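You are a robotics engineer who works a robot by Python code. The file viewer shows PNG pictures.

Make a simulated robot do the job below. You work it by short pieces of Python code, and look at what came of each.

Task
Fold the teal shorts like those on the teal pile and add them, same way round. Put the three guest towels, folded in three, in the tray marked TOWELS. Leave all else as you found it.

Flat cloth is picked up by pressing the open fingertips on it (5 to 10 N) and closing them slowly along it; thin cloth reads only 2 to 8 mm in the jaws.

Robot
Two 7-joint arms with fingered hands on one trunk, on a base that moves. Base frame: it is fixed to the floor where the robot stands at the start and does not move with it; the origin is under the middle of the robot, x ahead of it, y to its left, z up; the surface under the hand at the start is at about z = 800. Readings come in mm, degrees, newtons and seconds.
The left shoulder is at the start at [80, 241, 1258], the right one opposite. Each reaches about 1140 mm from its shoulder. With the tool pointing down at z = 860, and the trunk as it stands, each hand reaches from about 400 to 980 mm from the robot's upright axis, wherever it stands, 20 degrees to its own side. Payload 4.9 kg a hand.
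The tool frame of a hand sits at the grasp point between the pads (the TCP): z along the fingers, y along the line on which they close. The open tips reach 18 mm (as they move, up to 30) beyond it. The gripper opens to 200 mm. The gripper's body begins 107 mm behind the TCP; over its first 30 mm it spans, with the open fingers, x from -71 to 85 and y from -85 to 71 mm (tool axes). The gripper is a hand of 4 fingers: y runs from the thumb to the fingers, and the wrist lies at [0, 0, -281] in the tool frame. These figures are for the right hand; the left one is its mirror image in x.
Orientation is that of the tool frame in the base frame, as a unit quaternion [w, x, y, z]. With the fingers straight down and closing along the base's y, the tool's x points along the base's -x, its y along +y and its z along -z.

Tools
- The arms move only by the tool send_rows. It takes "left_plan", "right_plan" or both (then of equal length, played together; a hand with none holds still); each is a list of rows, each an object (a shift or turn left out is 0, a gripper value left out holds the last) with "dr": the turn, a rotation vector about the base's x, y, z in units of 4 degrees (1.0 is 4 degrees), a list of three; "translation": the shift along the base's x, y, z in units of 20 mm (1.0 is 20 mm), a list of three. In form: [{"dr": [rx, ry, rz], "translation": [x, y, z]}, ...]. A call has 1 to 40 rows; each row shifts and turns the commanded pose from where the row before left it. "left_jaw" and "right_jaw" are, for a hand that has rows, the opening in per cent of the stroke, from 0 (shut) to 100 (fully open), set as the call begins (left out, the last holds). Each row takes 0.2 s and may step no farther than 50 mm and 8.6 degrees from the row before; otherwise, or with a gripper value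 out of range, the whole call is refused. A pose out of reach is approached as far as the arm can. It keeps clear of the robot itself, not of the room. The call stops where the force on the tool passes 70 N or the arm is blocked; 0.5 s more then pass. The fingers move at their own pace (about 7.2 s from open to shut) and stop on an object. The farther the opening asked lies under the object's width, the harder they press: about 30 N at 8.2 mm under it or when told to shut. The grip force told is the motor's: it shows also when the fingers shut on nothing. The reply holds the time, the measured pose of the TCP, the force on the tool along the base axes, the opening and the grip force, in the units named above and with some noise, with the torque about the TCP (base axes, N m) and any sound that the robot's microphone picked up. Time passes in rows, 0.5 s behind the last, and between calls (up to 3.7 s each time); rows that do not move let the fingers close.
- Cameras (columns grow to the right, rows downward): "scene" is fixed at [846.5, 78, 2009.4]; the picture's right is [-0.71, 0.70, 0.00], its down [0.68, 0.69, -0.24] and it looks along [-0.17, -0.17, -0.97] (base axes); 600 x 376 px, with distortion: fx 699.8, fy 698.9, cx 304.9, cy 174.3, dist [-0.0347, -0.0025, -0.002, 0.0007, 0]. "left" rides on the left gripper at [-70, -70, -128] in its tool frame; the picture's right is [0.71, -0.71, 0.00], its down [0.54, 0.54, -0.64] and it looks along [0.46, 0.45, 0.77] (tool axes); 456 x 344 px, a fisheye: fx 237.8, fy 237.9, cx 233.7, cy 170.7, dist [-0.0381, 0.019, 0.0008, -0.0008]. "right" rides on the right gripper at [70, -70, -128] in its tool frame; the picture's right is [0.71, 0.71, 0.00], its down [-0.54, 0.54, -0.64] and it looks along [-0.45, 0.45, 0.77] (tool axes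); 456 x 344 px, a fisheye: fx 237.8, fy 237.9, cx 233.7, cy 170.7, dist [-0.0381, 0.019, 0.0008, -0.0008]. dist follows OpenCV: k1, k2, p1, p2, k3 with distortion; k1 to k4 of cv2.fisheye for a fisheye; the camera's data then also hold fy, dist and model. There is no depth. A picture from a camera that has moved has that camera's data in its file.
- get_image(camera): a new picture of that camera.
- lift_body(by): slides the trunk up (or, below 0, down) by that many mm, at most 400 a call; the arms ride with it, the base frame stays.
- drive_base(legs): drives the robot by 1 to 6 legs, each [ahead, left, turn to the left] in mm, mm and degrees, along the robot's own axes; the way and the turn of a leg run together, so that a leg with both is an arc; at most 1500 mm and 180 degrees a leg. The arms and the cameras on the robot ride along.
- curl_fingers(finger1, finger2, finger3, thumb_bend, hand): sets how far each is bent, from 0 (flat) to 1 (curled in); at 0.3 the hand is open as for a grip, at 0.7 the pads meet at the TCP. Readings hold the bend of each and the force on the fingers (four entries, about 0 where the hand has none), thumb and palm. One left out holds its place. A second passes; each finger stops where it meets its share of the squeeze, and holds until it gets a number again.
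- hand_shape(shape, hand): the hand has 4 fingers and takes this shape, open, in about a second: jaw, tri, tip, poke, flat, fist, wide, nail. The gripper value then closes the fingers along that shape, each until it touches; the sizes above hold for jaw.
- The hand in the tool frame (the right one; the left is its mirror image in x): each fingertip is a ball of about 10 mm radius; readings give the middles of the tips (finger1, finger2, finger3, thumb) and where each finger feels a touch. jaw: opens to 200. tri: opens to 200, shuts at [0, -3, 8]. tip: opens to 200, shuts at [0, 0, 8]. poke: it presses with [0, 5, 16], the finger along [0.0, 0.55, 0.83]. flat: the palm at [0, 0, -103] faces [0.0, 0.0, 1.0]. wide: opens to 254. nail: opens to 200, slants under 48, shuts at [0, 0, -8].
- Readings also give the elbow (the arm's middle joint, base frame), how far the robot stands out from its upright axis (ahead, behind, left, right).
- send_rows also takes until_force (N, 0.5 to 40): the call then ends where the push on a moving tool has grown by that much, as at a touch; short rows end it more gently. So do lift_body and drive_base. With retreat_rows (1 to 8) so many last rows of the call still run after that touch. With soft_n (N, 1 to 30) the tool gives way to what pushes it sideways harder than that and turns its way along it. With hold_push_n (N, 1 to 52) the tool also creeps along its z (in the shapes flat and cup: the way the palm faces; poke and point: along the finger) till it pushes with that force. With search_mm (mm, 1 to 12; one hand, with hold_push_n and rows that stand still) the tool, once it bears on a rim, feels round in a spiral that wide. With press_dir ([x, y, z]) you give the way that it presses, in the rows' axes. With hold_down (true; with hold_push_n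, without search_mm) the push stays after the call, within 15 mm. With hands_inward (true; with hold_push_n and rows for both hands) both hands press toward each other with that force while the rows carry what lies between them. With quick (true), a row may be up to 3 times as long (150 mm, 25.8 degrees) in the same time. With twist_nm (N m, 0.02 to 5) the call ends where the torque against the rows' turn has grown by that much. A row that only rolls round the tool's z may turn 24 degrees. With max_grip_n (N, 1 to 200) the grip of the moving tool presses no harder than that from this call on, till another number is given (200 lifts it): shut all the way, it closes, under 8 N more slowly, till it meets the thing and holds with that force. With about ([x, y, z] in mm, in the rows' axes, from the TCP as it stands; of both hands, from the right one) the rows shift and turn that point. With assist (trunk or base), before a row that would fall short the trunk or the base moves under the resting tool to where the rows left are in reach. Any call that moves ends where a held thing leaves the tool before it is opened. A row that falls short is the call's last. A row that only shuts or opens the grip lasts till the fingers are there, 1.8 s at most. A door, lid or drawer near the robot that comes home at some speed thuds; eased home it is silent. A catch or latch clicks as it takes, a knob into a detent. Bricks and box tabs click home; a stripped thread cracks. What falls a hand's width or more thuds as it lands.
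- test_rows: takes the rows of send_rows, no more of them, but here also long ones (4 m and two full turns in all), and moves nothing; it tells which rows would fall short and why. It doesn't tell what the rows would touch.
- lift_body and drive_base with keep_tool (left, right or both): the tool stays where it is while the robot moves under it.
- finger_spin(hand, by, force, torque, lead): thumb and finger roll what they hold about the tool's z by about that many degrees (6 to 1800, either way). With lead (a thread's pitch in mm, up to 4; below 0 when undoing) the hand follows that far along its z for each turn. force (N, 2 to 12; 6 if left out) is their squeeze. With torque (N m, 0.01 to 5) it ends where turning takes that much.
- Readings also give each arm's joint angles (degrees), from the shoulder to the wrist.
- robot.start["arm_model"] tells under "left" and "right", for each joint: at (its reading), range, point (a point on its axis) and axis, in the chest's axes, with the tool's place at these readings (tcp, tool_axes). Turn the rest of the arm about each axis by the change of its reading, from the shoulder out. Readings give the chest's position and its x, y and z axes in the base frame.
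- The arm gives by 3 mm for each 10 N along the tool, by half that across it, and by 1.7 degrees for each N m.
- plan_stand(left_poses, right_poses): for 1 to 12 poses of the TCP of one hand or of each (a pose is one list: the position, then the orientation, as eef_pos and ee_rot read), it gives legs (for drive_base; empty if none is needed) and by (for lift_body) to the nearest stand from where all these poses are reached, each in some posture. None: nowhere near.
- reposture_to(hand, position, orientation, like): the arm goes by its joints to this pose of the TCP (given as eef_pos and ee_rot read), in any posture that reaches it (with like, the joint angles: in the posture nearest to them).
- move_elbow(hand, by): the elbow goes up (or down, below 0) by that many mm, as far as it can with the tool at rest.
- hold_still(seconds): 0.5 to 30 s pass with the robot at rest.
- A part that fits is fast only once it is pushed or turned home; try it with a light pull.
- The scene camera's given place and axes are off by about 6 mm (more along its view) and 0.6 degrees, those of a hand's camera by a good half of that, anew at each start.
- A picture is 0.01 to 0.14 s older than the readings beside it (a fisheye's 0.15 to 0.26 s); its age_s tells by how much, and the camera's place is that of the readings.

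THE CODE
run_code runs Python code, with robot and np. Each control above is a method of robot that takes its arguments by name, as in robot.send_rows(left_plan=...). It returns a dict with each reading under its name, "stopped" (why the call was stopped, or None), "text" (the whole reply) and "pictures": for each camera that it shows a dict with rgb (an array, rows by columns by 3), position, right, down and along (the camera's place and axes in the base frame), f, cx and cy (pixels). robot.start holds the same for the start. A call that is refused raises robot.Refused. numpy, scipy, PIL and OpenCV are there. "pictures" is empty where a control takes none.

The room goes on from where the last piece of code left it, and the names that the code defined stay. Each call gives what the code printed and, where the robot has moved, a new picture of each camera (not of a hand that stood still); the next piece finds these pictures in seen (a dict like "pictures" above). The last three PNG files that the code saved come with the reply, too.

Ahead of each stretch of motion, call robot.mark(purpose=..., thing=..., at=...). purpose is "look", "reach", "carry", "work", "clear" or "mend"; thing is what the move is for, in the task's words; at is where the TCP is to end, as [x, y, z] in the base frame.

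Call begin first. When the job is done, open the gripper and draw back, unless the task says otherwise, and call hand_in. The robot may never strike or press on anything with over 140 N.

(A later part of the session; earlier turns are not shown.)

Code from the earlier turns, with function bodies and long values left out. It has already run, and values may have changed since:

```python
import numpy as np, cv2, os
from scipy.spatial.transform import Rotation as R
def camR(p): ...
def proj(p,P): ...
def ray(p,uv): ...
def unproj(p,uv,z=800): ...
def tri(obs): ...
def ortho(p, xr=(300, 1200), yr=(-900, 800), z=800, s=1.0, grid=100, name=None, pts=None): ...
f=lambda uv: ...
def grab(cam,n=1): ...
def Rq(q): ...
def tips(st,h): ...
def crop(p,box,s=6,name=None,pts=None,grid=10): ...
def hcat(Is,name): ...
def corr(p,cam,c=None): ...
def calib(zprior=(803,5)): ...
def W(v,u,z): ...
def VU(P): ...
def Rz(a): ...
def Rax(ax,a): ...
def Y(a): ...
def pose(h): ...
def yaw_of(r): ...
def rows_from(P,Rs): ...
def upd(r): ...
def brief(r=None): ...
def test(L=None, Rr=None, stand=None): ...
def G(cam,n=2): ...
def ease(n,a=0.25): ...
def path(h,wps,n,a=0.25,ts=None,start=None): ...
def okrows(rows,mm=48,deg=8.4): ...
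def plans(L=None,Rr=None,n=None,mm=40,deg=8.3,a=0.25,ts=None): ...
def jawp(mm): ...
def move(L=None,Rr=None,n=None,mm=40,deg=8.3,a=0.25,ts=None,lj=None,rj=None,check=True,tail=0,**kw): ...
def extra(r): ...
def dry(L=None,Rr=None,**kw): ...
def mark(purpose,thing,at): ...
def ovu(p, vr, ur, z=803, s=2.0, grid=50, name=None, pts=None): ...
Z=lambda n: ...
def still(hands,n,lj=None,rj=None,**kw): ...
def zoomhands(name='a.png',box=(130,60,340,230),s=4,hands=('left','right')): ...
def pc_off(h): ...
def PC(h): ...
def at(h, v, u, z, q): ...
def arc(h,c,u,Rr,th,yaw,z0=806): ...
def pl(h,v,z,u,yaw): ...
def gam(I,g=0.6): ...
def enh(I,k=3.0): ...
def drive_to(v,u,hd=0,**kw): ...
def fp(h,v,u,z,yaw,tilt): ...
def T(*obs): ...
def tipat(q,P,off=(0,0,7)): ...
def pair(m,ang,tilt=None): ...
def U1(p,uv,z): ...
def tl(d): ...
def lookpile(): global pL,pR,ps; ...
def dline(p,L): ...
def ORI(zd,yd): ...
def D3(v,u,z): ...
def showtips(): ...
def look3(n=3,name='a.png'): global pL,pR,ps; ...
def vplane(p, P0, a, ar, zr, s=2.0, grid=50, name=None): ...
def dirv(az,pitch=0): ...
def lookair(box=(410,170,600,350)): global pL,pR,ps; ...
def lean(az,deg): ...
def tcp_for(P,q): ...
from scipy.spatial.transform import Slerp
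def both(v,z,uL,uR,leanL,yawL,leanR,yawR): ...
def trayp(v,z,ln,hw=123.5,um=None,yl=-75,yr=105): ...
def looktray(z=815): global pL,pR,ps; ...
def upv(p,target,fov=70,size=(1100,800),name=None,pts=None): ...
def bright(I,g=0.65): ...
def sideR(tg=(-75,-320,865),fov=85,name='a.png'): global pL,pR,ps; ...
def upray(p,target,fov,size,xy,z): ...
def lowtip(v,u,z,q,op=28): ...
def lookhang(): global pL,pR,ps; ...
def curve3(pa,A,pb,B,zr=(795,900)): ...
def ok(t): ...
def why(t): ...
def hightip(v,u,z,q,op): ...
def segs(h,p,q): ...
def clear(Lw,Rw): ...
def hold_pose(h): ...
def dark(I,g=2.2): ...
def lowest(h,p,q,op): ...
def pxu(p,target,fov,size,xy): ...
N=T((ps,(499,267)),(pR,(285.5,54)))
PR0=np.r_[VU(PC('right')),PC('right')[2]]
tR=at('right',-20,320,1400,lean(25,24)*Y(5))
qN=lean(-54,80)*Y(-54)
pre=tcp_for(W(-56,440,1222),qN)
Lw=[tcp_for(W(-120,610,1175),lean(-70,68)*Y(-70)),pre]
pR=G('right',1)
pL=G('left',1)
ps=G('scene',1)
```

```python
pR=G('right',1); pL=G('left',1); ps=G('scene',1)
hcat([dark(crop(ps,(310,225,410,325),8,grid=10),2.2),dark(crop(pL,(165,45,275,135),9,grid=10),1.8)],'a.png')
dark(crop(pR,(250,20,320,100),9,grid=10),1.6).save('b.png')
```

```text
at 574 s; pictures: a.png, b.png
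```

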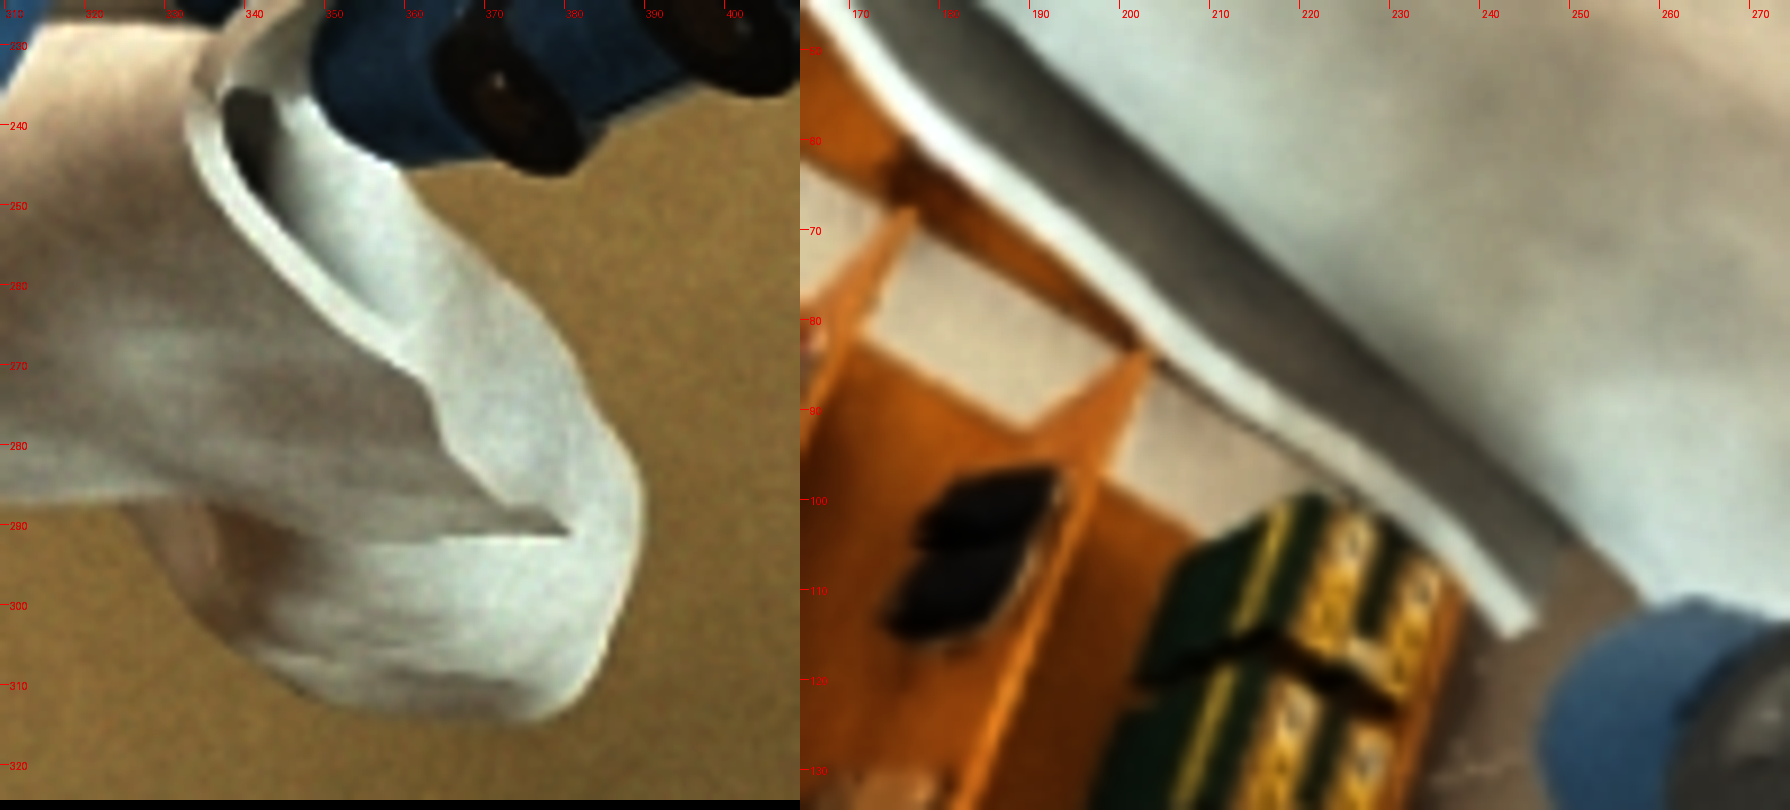

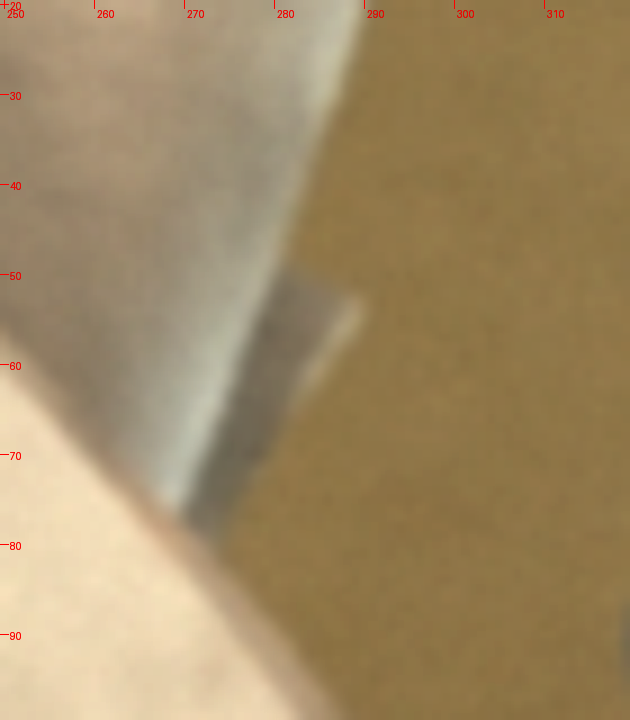

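```python
N=T((ps,(380.5,290.5)),(pL,(245,114))); T((pR,(290,53)),(pL,(245,114)))
ed=curve3(pL,[(236,104),(225,95),(212,86),(200,76),(185,63)],ps,[(380.5,290.5),(373,286),(366,279),(363,271),(355,264),(346,256),(338,246)],zr=(1100,1400))
lo=curve3(pL,[(248,109),(249.5,105)],ps,[(380.5,291.3),(365,291.5),(355,292),(345,290),(335,287)],zr=(1100,1400))
lo2=curve3(pR,[(285,50.5),(281,48.5)],ps,[(380.5,291.3),(365,291.5),(355,292),(345,290),(335,287)],zr=(1100,1400))
# lobe silhouettes at the pinch height from the left and the right camera
for p_,uvs in ((pL,[(250,103),(240,94),(228,84)]),(pR,[(281,47),(277,56),(273,66)])):
    for uv in uvs: print(uv,[(VU(U1(p_,uv,z)).round().tolist(),z) for z in (1240,1220,1200,1180)])
showtips()
```

```text
[-16. 383.] 1197.0 [0.8, 0.8]
[-18. 383.] 1197.7 [0.9, 0.9]
(236, 104) [-13. 376.] 1208 0.3 [375.3 287. ]
(225, 95) [-11. 373.] 1222 0.1 [372.9 285.7]
(212, 86) [-10. 371.] 1238 0.3 [372.1 284.7]
(200, 76) [ -8. 368.] 1252 0.3 [369.4 282.7]
(185, 63) [ -6. 362.] 1270 0.8 [365.6 279.7]
(248, 109) [  5. 361.] 1182 0.1 [353.4 291.8]
(249.5, 105) [ 10. 351.] 1178 0.2 [344.5 290. ]
(285, 50.5) [-12. 380.] 1186 0.1 [375.6 291.5]
(281, 48.5) [ -8. 376.] 1184 0.1 [370.3 291.4]
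(250, 103) [([-86.0, 419.0], 1240), ([-55.0, 396.0], 1220), ([-24.0, 373.0], 1200), ([8.0, 350.0], 1180)]
(240, 94) [([-71.0, 407.0], 1240), ([-35.0, 380.0], 1220), ([1.0, 353.0], 1200), ([36.0, 326.0], 1180)]
(228, 84) [([-47.0, 387.0], 1240), ([-4.0, 355.0], 1220), ([38.0, 322.0], 1200), ([81.0, 289.0], 1180)]
(281, 47) [([-33.0, 346.0], 1240), ([-25.0, 356.0], 1220), ([-17.0, 365.0], 1200), ([-9.0, 375.0], 1180)]
(277, 56) [([-20.0, 354.0], 1240), ([-11.0, 364.0], 1220), ([-2.0, 374.0], 1200), ([7.0, 385.0], 1180)]
(273, 66) [([-5.0, 363.0], 1240), ([5.0, 374.0], 1220), ([15.0, 385.0], 1200), ([25.0, 396.0], 1180)]
left [([-63.0, 428.0], 1368), ([-35.0, 454.0], 1225), ([-71.0, 483.0], 1084), ([-78.0, 425.0], 1220)]
right [([-130.0, 319.0], 1361), ([-21.0, 331.0], 1403), ([93.0, 309.0], 1457), ([-21.0, 310.0], 1401)]
at 574 s; pictures: none, as the robot has not moved
```

```python
op=32
qN=lean(-64,79)*Y(-64)
Lw=[lowtip(-46,401,1213,lean(-60,80)*Y(-60),op),lowtip(-21,370,1210,qN,op),lowtip(-1,347,1209,qN,op)]
mark('reach','white guest towel',Lw[-1][0])
move(L=Lw,mm=13,tail=2)
showtips()
pR=G('right',1); pL=G('left',1); ps=G('scene',1)
hcat([dark(crop(ps,(290,225,420,345),7,grid=10),1.8),dark(upv(pL,PC('left'),60,(850,840)),1.5)],'a.png')
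```

```text
rows 14
t=576.9 stopped=None base=[77.2, 81.5, 4.2] chest=[85.7, 85.6, 1427.4]
 left: p=[ 791.6   80.5 1212.6] vu=[ 19. 365.] yaw=-59.9 z=[ 0.51 -0.84 -0.19] F=[-2.0, 2.5, -1.0] open=30.7 grip=0.1 ff=[0.0, 0.0, 0.0, 0.0, 0.0, 0.1] J=[52.7, 63.4, -93.2, 115.9, 67.9, -19.8, 81.6]
 right: p=[ 752.1   24.4 1409.9] vu=[-25. 313.] yaw=6.9 z=[ 0.36  0.2  -0.91] F=[0.2, -0.3, -1.9] open=0.0 grip=30.2 ff=[0.1, 0.0, 0.0, 0.0, 0.0, 0.0] J=[43.3, 96.8, -61.9, 114.0, 90.0, -95.9, -19.2]
  > left joints allow a turn about the tool's z of: [360.0, -110.0]
left [([16.0, 345.0], 1357), ([46.0, 369.0], 1213), ([13.0, 406.0], 1073), ([0.0, 348.0], 1208)]
right [([-130.0, 318.0], 1361), ([-21.0, 330.0], 1403), ([93.0, 308.0], 1457), ([-21.0, 310.0], 1401)]
at 579 s; pictures: scene, left, a.png
```

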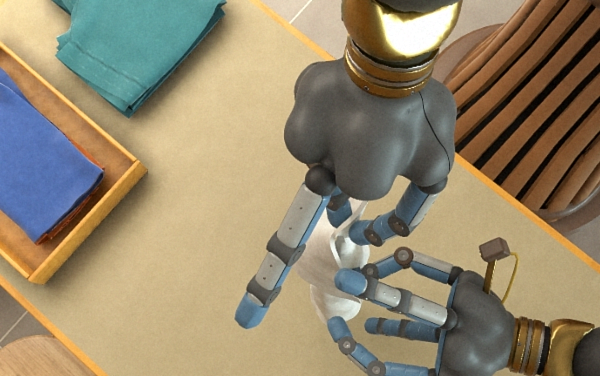

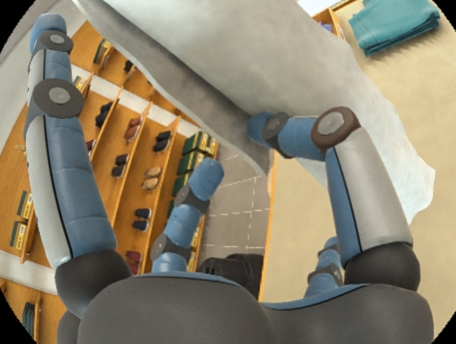

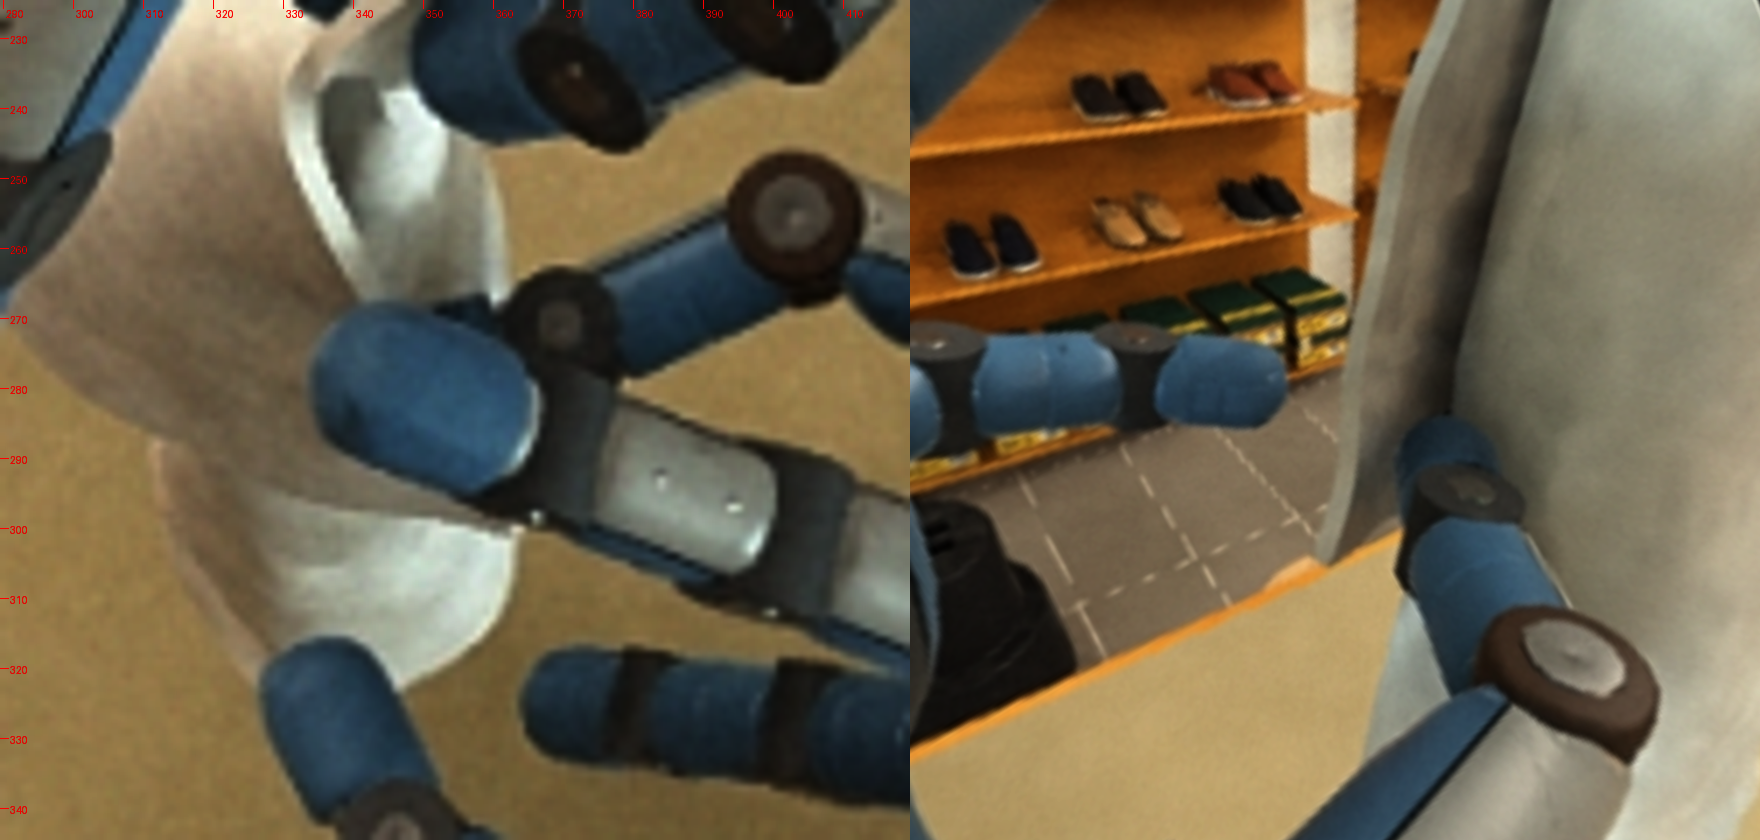

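```python
tg=PC('left')
uvN=pxu(pL,tg,60,(850,840),(415,560)); print(uvN)
N=T((ps,(362,299)),(pL,uvN))
lo=curve3(pL,[pxu(pL,tg,60,(850,840),xy) for xy in [(450,548),(485,530)]],ps,[(362,299.5),(350,298.7),(335,296.5),(322,292),(310,287)],zr=(1100,1400))
for xy in [(432,460),(440,380),(455,280)]:
    uv=pxu(pL,tg,60,(850,840),xy); print(xy,[(VU(U1(pL,uv,z)).round().tolist(),z,proj(ps,U1(pL,uv,z)).round().tolist()) for z in (1260,1245,1230,1215)])
print(VU(tg),tg[2])
```

```text
[271.21927393 175.72688017]
[  5. 373.] 1189.5 [0.6, 0.6]
[273.19013583 164.10980102] [ 19. 354.] 1174 0.0 [341.2 297.4]
[273.44315095 151.54404373] [ 26. 337.] 1167 0.1 [326.2 293.4]
(432, 460) [([-50.0, 404.0], 1260, [422.0, 274.0]), ([-32.0, 392.0], 1245, [401.0, 281.0]), ([-14.0, 381.0], 1230, [381.0, 287.0]), ([4.0, 369.0], 1215, [361.0, 294.0])]
(440, 380) [([-38.0, 395.0], 1260, [408.0, 277.0]), ([-15.0, 380.0], 1245, [382.0, 285.0]), ([8.0, 364.0], 1230, [357.0, 293.0]), ([31.0, 349.0], 1215, [332.0, 301.0])]
(455, 280) [([-14.0, 376.0], 1260, [380.0, 283.0]), ([19.0, 354.0], 1245, [344.0, 294.0]), ([51.0, 331.0], 1230, [309.0, 304.0]), ([84.0, 309.0], 1215, [275.0, 314.0])]
[ 23.24632409 358.24656788] 1210.9583620963917
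at 579 s; pictures: none, as the robot has not moved
```

```python
Lw=[tcp_for(W(19,350,1204),qN),tcp_for(W(18,350,1204),qN)]
move(L=Lw,n=4,a=0.05,lj=0,tail=5)
showtips()
pR=G('right',1); pL=G('left',1); ps=G('scene',1)
hcat([dark(crop(ps,(290,225,420,345),7,grid=10),1.8),dark(upv(pL,PC('left'),60,(850,840)),1.5)],'a.png')
print(np.linalg.norm(PC('left')-PC('right')))
```

```text
rows 9
t=585.9 stopped=None base=[77.2, 81.5, 4.2] chest=[85.7, 85.5, 1427.4]
 left: p=[ 787.2   71.1 1205.9] vu=[ 14. 356.] yaw=-59.8 z=[ 0.51 -0.84 -0.19] F=[-0.6, -0.8, -0.7] open=0.0 grip=29.7 ff=[0.0, 0.1, 0.0, 0.0, 0.0, 0.0] J=[52.3, 61.2, -93.1, 116.2, 64.8, -20.6, 82.1]
 right: p=[ 752.2   24.3 1409.8] vu=[-25. 313.] yaw=6.9 z=[ 0.36  0.2  -0.91] F=[0.2, -0.3, -1.9] open=0.0 grip=29.5 ff=[0.0, 0.0, 0.0, 0.0, 0.1, 0.1] J=[43.3, 96.8, -61.9, 114.0, 90.0, -95.9, -19.2]
  > left joints allow a turn about the tool's z of: [360.0, -110.0]
left [([14.0, 329.0], 1331), ([28.0, 350.0], 1205), ([15.0, 383.0], 1079), ([10.0, 343.0], 1203)]
right [([-130.0, 318.0], 1361), ([-21.0, 330.0], 1403), ([93.0, 308.0], 1457), ([-21.0, 310.0], 1401)]
203.11112444960273
at 586 s; pictures: scene, left, a.png
```

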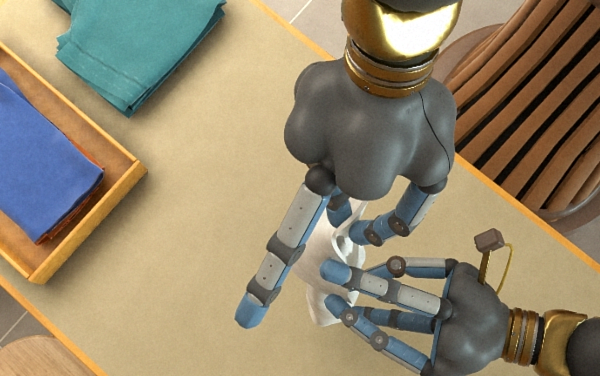

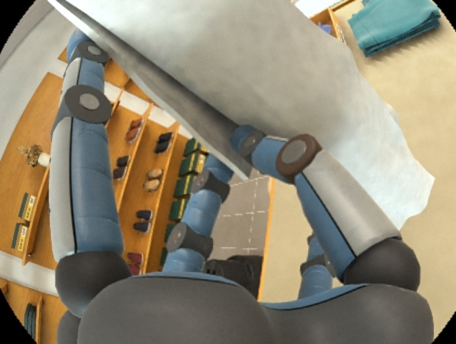

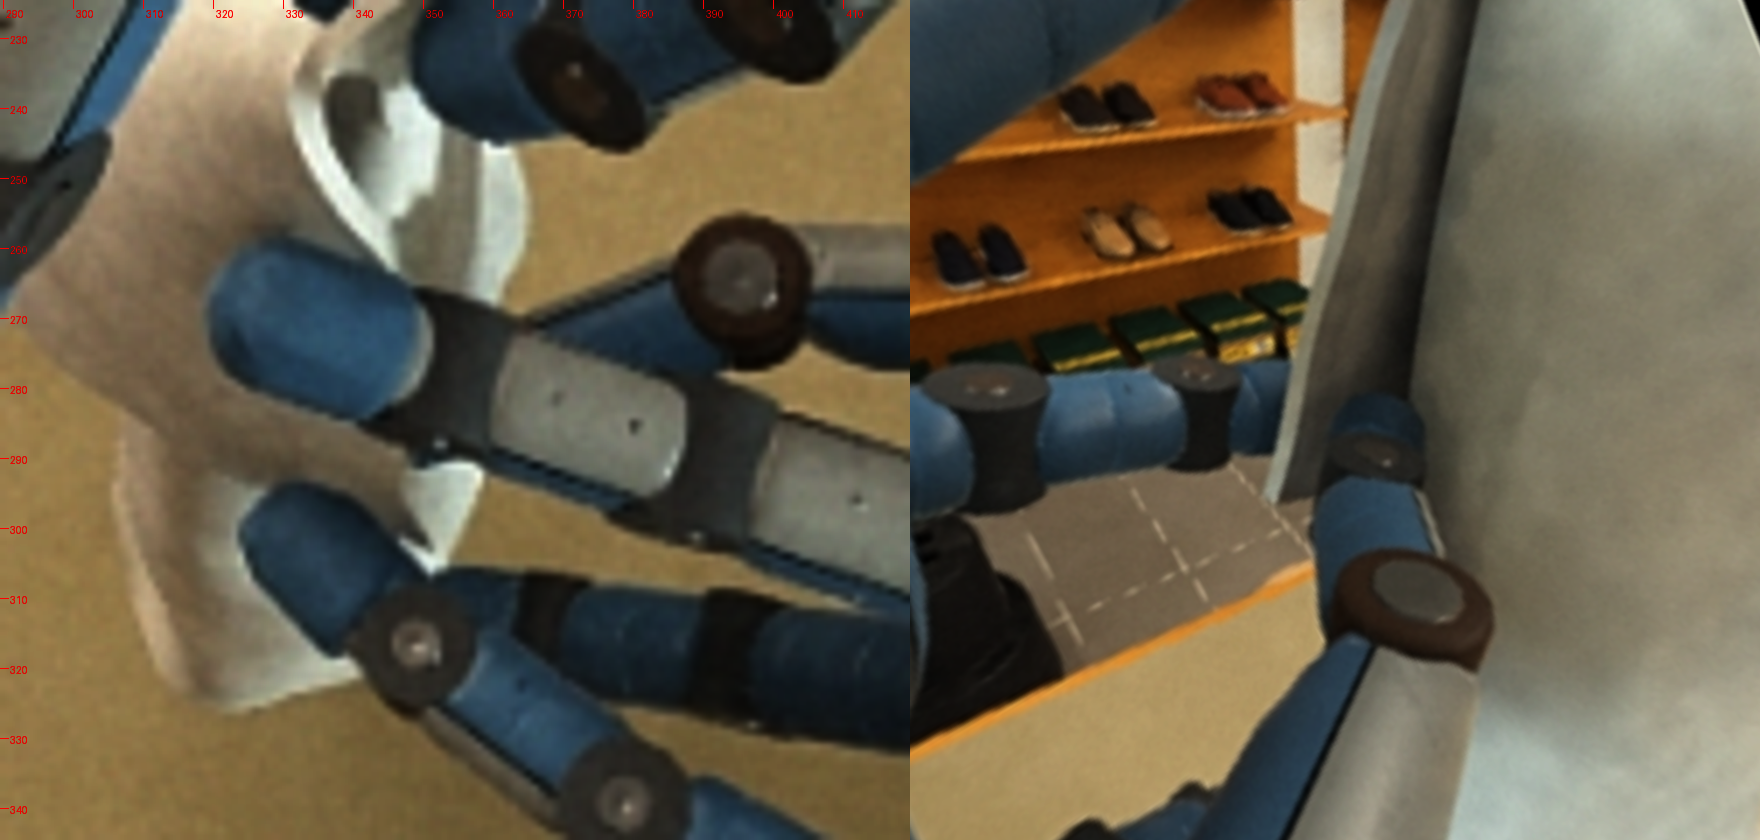

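```python
tab=[((-12,305,1400),20,62,202,(-66,72,-65),(22,24,32)),
     ((0,280,1400),31,80,203,(-68,62,-67),(16,24,62)),
     ((18,252,1396),44,87,204,(-66,51,-68),(10,25,90)),
     ((40,222,1385),60,90,205,(-55,39,-68),(5,27,106)),
     ((68,195,1365),76,90,207,(-28,32,-68),(2,31,111)),
     ((100,175,1342),90,90,209,(0,35,-68),(0,35,112))]
Lw=[];Rw=[]
for P_,th,az,r_,l_,rr in tab:
    P_=np.array(P_,float); d_=r_*np.array([np.sin(np.radians(th))*np.cos(np.radians(az)),np.sin(np.radians(th))*np.sin(np.radians(az)),-np.cos(np.radians(th))])
    Rw.append(at('right',*P_,lean(rr[0],rr[1])*Y(rr[2]))); Lw.append(at('left',*(P_+d_),lean(l_[0],l_[1])*Y(l_[2])))
def dens(h,ws,k=4):
    ws=[pose(h)]+ws; o=[]
    for (p0,q0),(p1,q1) in zip(ws[:-1],ws[1:]):
        S_=Slerp([0,1],R.concatenate([q0,q1]))
        for s_ in np.arange(1,k+1)/k: o.append((p0+(p1-p0)*s_,S_(s_)))
    return o
cl=clear(dens('left',Lw),dens('right',Rw)); print(cl)
uL,uR=386,174
lay=[(195,1334,40),(240,1318,43),(237,1286,43),(165,1234,41),(25,1098,38),(-115,962,34),(-205,880,30),(-246,838,26),(-254,829,25),(-268,834,22)]
B_=[both(v,z,uL,uR,ln,-68,ln,112) for v,z,ln in lay]
print(why(test(L=Lw+[b[0] for b in B_],Rr=Rw+[b[1] for b in B_])))
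if min(cl)>=36:
    mark('work','white guest towel',Lw[-1][0])
    move(L=Lw,Rr=Rw,mm=30,deg=7,tail=3)
    look3(1)
```

```text
[79, 78, 78, 79, 78, 78, 78, 80, 79, 80, 76, 61, 46, 33, 23, 20, 21, 27, 34, 40, 44, 47, 52, 56]
ok
at 586 s; pictures: scene
```

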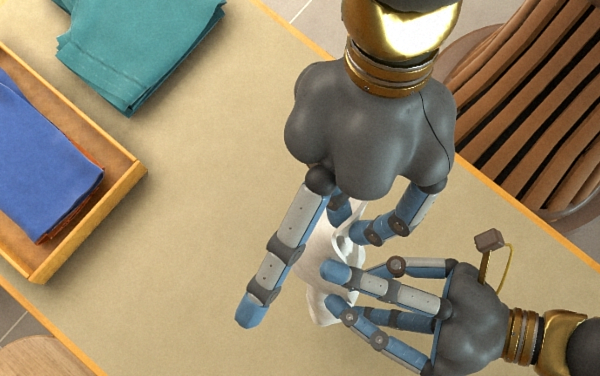

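```python
tab=[((-12,305,1400),18,58,202,(-64,72,-64),(22,24,38)),
     ((0,280,1400),28,76,203,(-62,61,-63),(16,24,74)),
     ((18,252,1396),41,84,204,(-55,48,-62),(8,25,106)),
     ((40,222,1385),58,87,205,(-38,36,-62),(2,27,120)),
     ((68,195,1365),75,89,207,(-15,32,-65),(0,31,117)),
     ((100,175,1342),90,90,209,(0,35,-68),(0,35,112))]
Lw=[];Rw=[]
for P_,th,az,r_,l_,rr in tab:
    P_=np.array(P_,float); d_=r_*np.array([np.sin(np.radians(th))*np.cos(np.radians(az)),np.sin(np.radians(th))*np.sin(np.radians(az)),-np.cos(np.radians(th))])
    Rw.append(at('right',*P_,lean(rr[0],rr[1])*Y(rr[2]))); Lw.append(at('left',*(P_+d_),lean(l_[0],l_[1])*Y(l_[2])))
cl=clear(dens('left',Lw),dens('right',Rw)); print(cl)
print(why(test(L=Lw+[b[0] for b in B_],Rr=Rw+[b[1] for b in B_])))
if min(cl)>=38:
    mark('work','white guest towel',Lw[-1][0])
    move(L=Lw,Rr=Rw,mm=30,deg=8,tail=2)
    look3(1)
```

```text
[79, 79, 79, 79, 79, 79, 80, 82, 82, 81, 64, 51, 40, 35, 37, 46, 47, 48, 49, 51, 52, 52, 54, 56]
ok
at 586 s; pictures: scene
```

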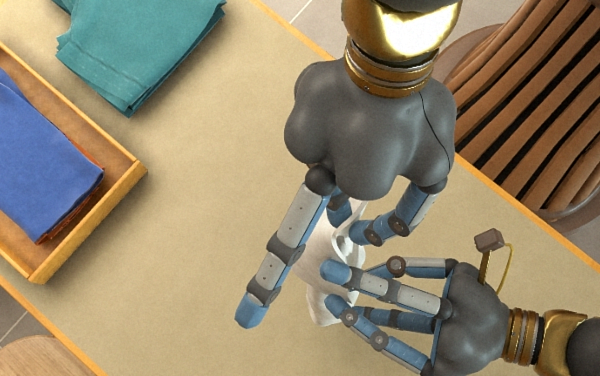

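```python
tab=[((-12,305,1400),18,58,202,(-64,72,-64),(22,24,40)),
     ((0,280,1400),27,75,203,(-62,61,-63),(16,24,78)),
     ((18,252,1396),39,82,204,(-53,48,-61),(8,25,112)),
     ((40,222,1385),56,86,205,(-36,36,-61),(2,27,123)),
     ((68,195,1365),74,89,207,(-15,32,-65),(0,31,118)),
     ((100,175,1342),90,90,209,(0,35,-68),(0,35,112))]
Lw=[];Rw=[]
for P_,th,az,r_,l_,rr in tab:
    P_=np.array(P_,float); d_=r_*np.array([np.sin(np.radians(th))*np.cos(np.radians(az)),np.sin(np.radians(th))*np.sin(np.radians(az)),-np.cos(np.radians(th))])
    Rw.append(at('right',*P_,lean(rr[0],rr[1])*Y(rr[2]))); Lw.append(at('left',*(P_+d_),lean(l_[0],l_[1])*Y(l_[2])))
cl=clear(dens('left',Lw),dens('right',Rw)); print(cl)
if min(cl)>=38:
    mark('work','white guest towel',Lw[-1][0])
    move(L=Lw,Rr=Rw,mm=30,deg=8,tail=2)
    look3(1)
```

```text
[79, 79, 79, 79, 79, 80, 81, 83, 83, 78, 63, 53, 44, 41, 43, 45, 50, 51, 50, 51, 52, 52, 54, 56]
rows 31
t=593.6 stopped=None base=[77.2, 81.5, 4.2] chest=[86.6, 84.1, 1428.5]
 left: p=[ 863.7  107.7 1350. ] vu=[ 94. 386.] yaw=-64.4 z=[ 0.57  0.05 -0.82] F=[0.4, -1.4, 0.0] open=0.0 grip=13.6 ff=[0.0, 0.0, 0.0, 0.0, 0.0, 0.0] J=[21.6, 109.1, -87.9, 99.1, 74.2, -82.4, 98.1]
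 right: p=[ 887.  -100.4 1354.3] vu=[ 98. 176.] yaw=115.6 z=[ 0.57  0.05 -0.82] F=[-1.0, -0.2, -1.0] open=0.0 grip=30.0 ff=[0.0, 0.0, 0.1, 0.0, 0.1, 0.0] J=[51.4, 92.8, -71.3, 109.4, 69.3, -87.2, -141.7]
  > left joints allow a turn about the tool's z of: [270.0, -90.0]
  > right joints allow a turn about the tool's z of: [330.0, -30.0]
at 595 s; pictures: scene, right, left, s.png, h.png
```

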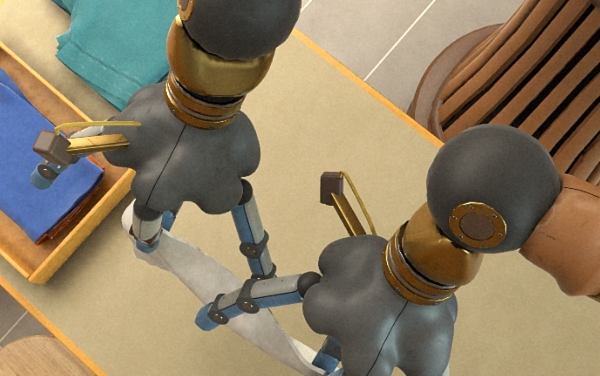

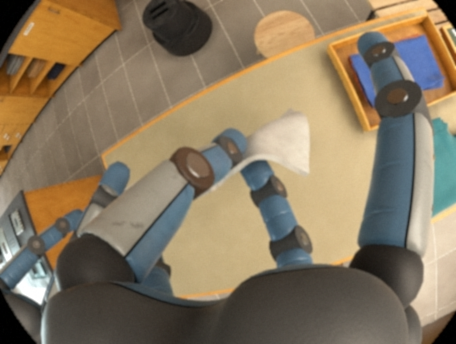

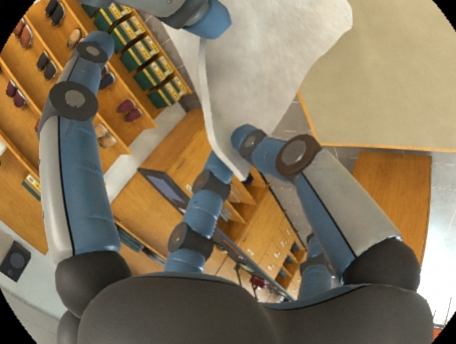

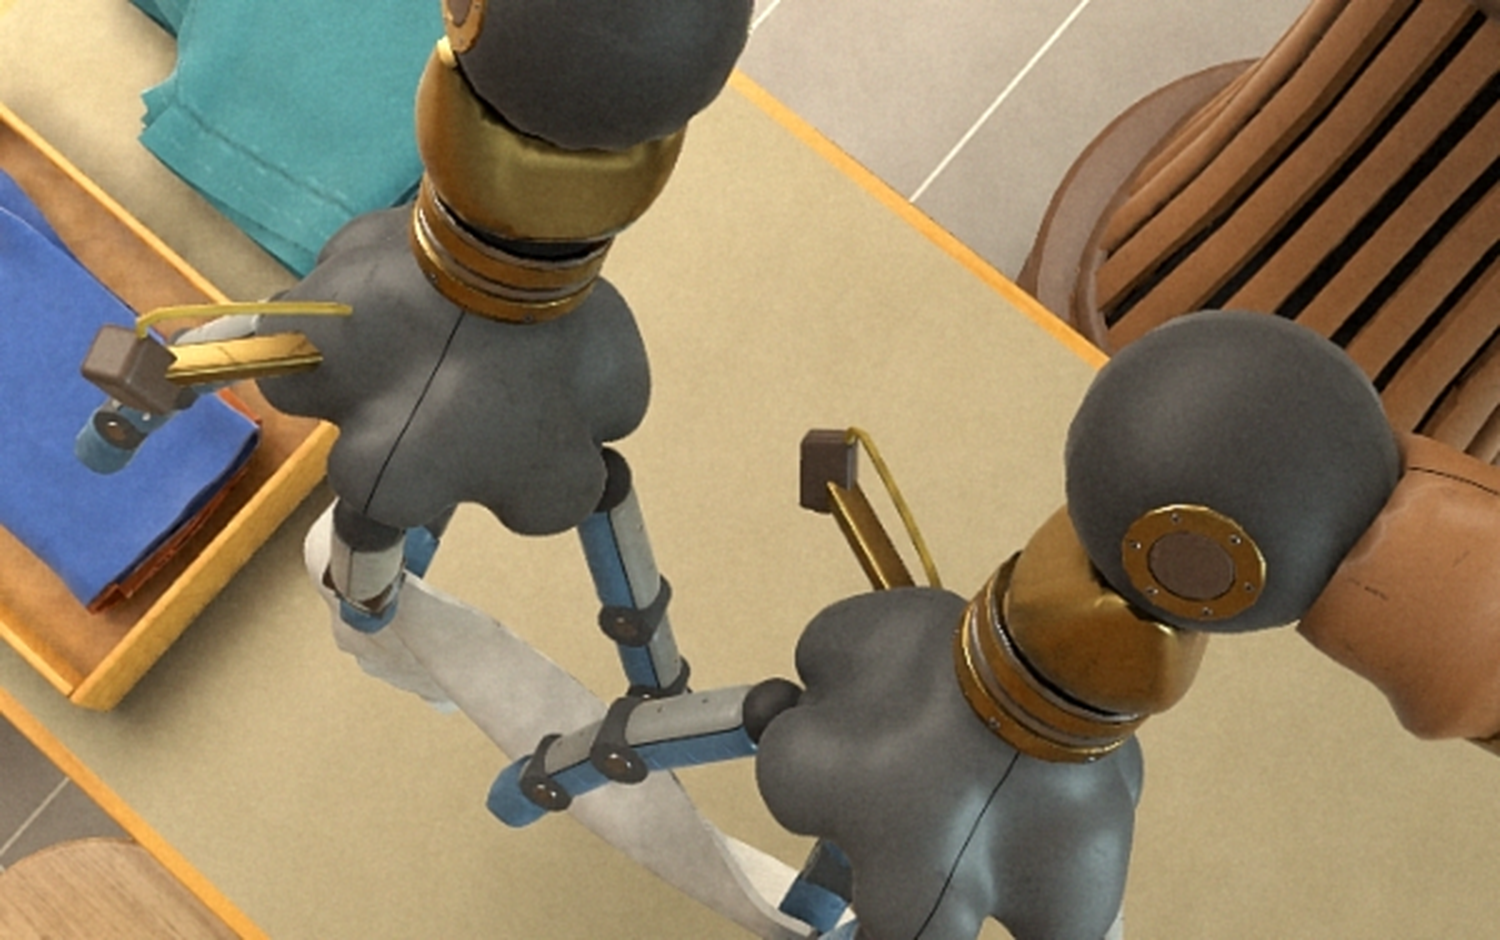

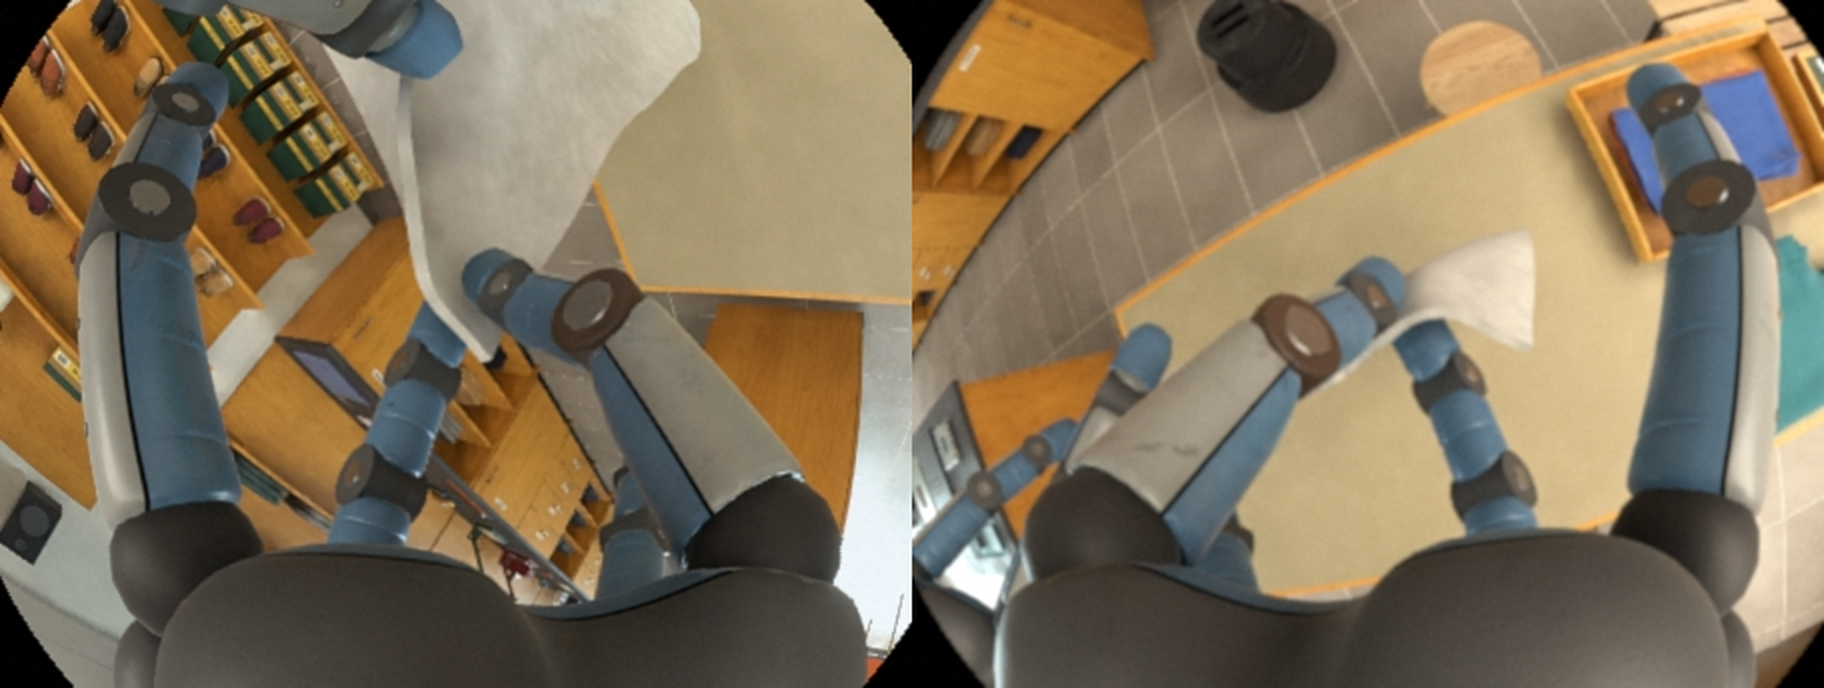

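```python
uL,uR=397,173
B_=[both(v,z,uL,uR,ln,-72,ln,108) for v,z,ln in [(195,1336,40),(240,1324,43)]]
print(clear([b[0] for b in B_],[b[1] for b in B_]))
mark('work','white guest towel',both(-254,829,uL,uR,25,-72,25,108)[0][0])
move(L=[b[0] for b in B_],Rr=[b[1] for b in B_],mm=22,tail=3)
look3(1)
```

```text
[46, 46]
rows 11
t=599.2 stopped=None base=[77.2, 81.5, 4.2] chest=[87.8, 84.1, 1426.9]
 left: p=[1000.7  130.8 1332.4] vu=[232. 397.] yaw=-67.6 z=[ 0.68  0.06 -0.73] F=[0.0, -3.5, -1.9] open=0.0 grip=13.7 ff=[0.0, 0.0, 0.0, 0.0, 0.0, 0.1] J=[17.1, 105.4, -93.9, 81.6, 65.3, -71.9, 84.9]
 right: p=[1025.3  -90.4 1334.5] vu=[237. 174.] yaw=112.4 z=[ 0.68  0.06 -0.73] F=[0.1, 0.3, -0.8] open=0.0 grip=30.1 ff=[0.0, 0.1, 0.0, 0.0, 0.1, 0.0] J=[43.1, 90.2, -75.1, 91.2, 59.3, -74.8, -145.6]
  > left joints allow a turn about the tool's z of: [260.0, -170.0]
  > right joints allow a turn about the tool's z of: [360.0, -30.0]
at 601 s; pictures: scene, right, left, s.png, h.png
```

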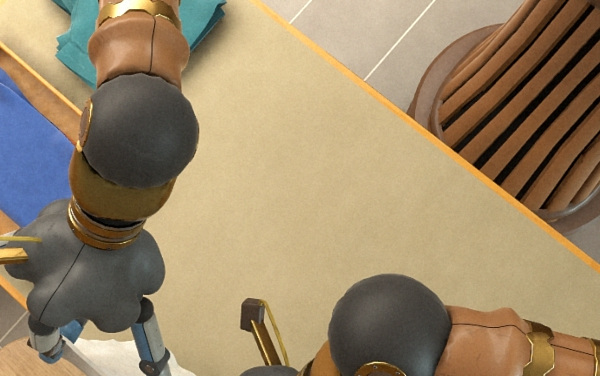

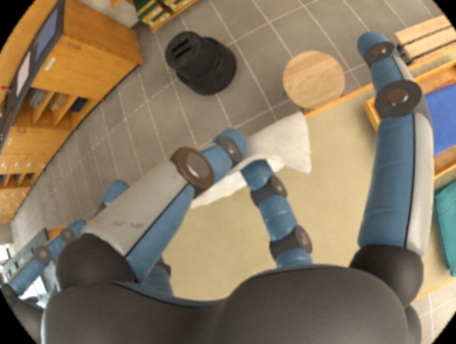

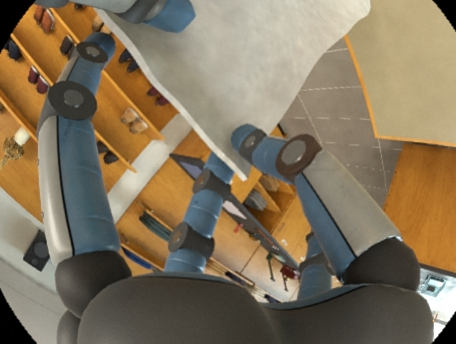

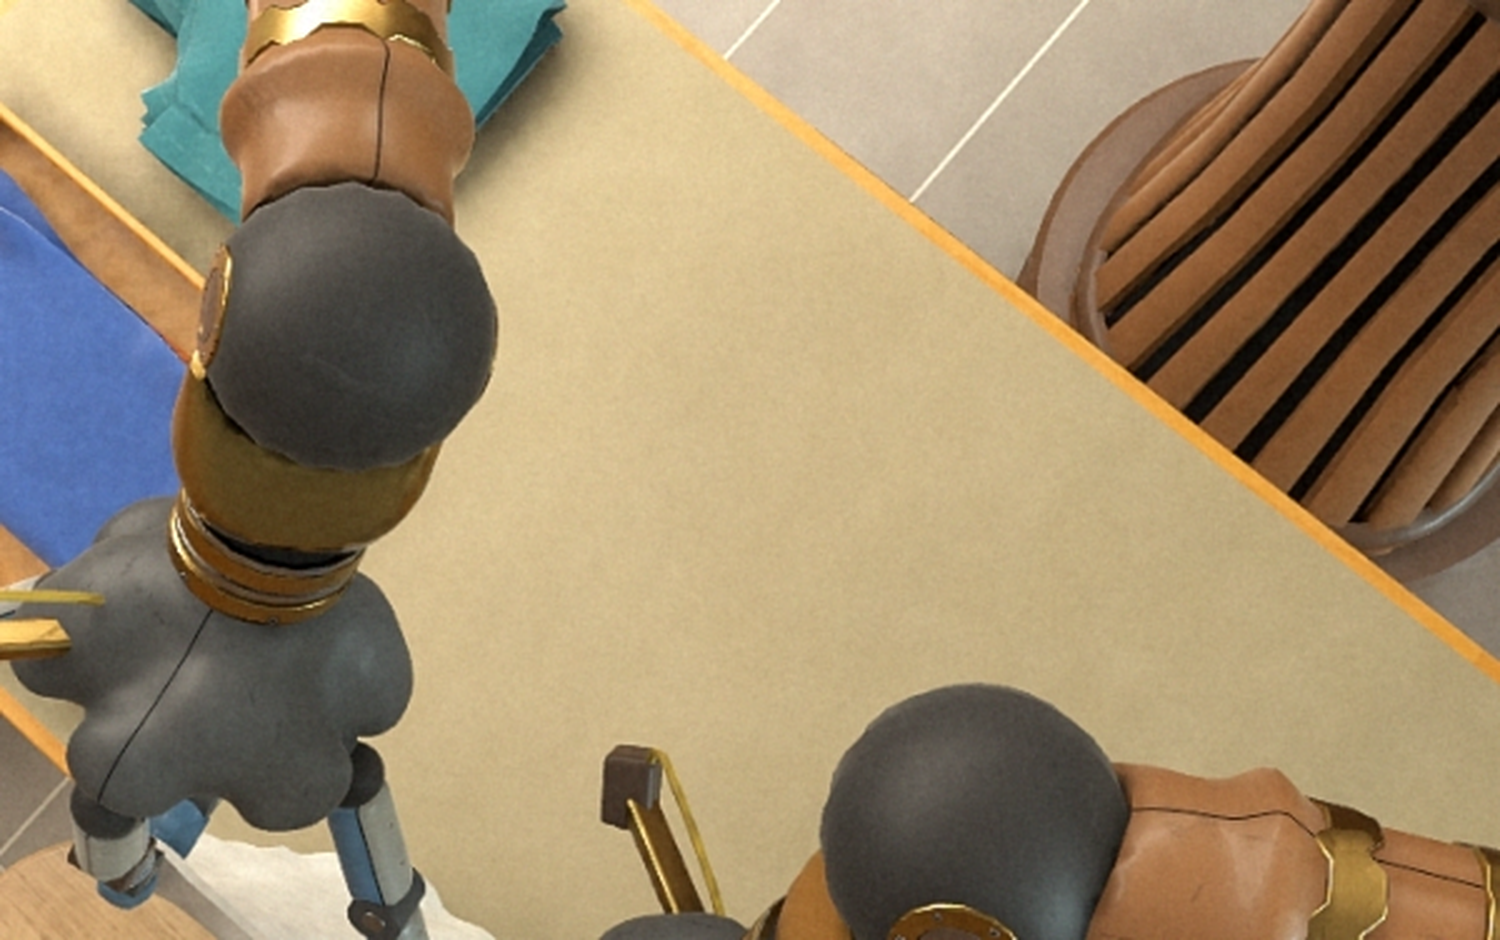

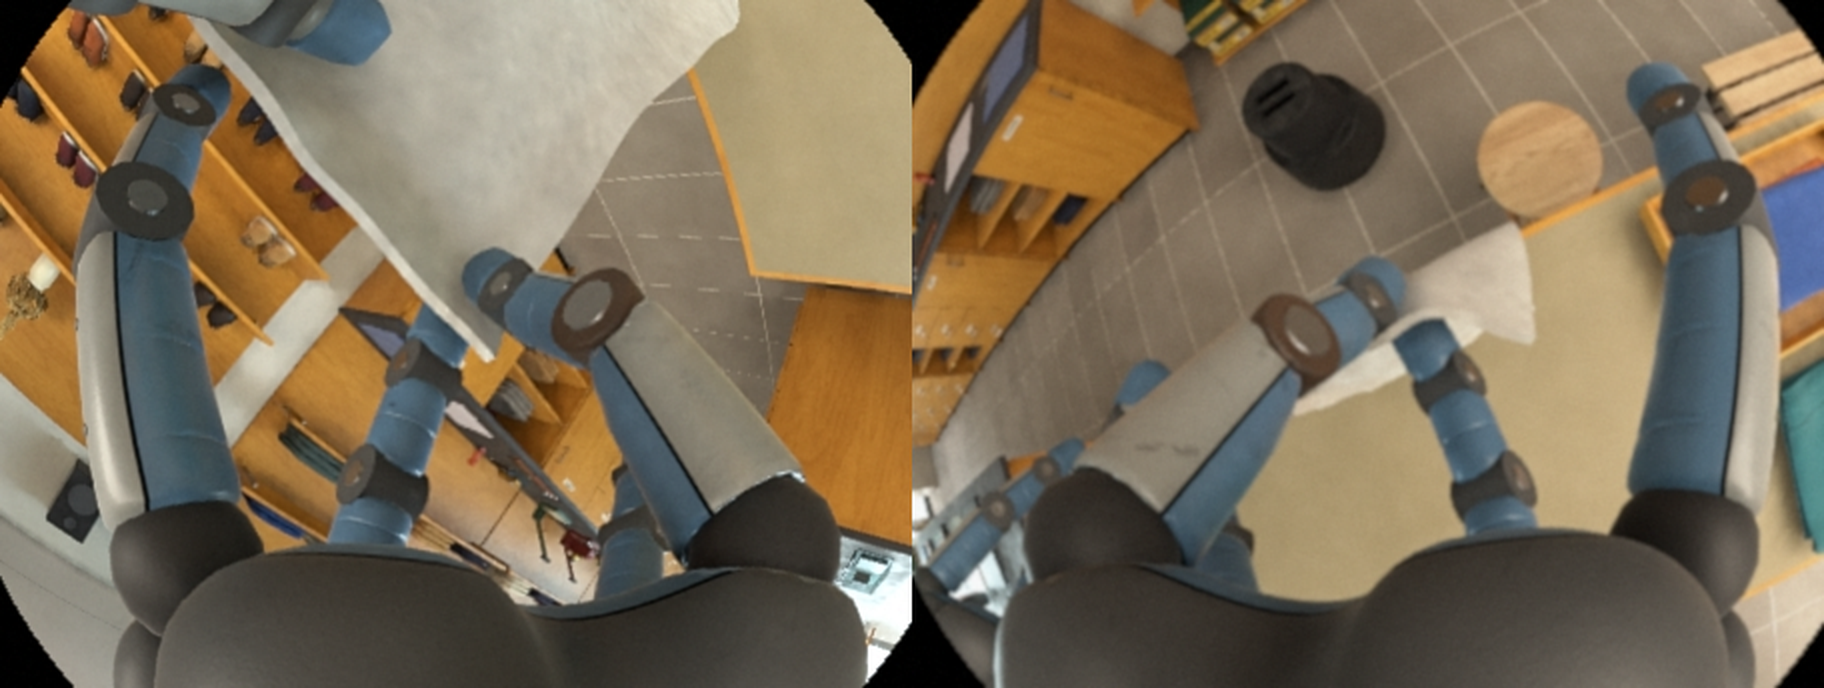

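```python
uL,uR=396,174
lay=[(237,1286,43),(165,1234,41),(25,1098,38),(-115,962,34),(-205,880,30),(-246,838,26),(-254,829,25)]
B_=[both(v,z,uL,uR,ln,-72,ln,108) for v,z,ln in lay]
move(L=[b[0] for b in B_],Rr=[b[1] for b in B_],mm=26)
look3(1)
dark(ovu(ps,(-330,300),(60,500),z=806,s=1.8),1.6).save('a.png')
```

```text
rows 35
t=609.6 stopped=None base=[77.2, 81.5, 4.2] chest=[83.7, 83.2, 1427.3]
 left: p=[511.1  86.5 840.1] vu=[-259.  396.] yaw=-70.7 z=[ 0.42  0.04 -0.91] F=[0.6, -1.3, 0.5] open=0.0 grip=13.1 ff=[0.0, 0.0, 0.1, 0.0, 0.1, 0.0] J=[14.7, 69.3, -128.7, 122.7, 28.7, -86.9, 139.3]
 right: p=[ 535.9 -134.2  841.1] vu=[-254.  174.] yaw=109.4 z=[ 0.42  0.04 -0.91] F=[0.8, 0.6, -1.5] open=0.0 grip=29.9 ff=[0.0, 0.0, 0.0, 0.0, 0.1, 0.0] J=[84.2, 62.5, -139.7, 135.0, 11.1, -72.6, -119.9]
  > left joints allow a turn about the tool's z of: [340.0, -100.0]
  > right joints allow a turn about the tool's z of: [310.0, -80.0]
at 610 s; pictures: scene, right, left, s.png, h.png, a.png
```

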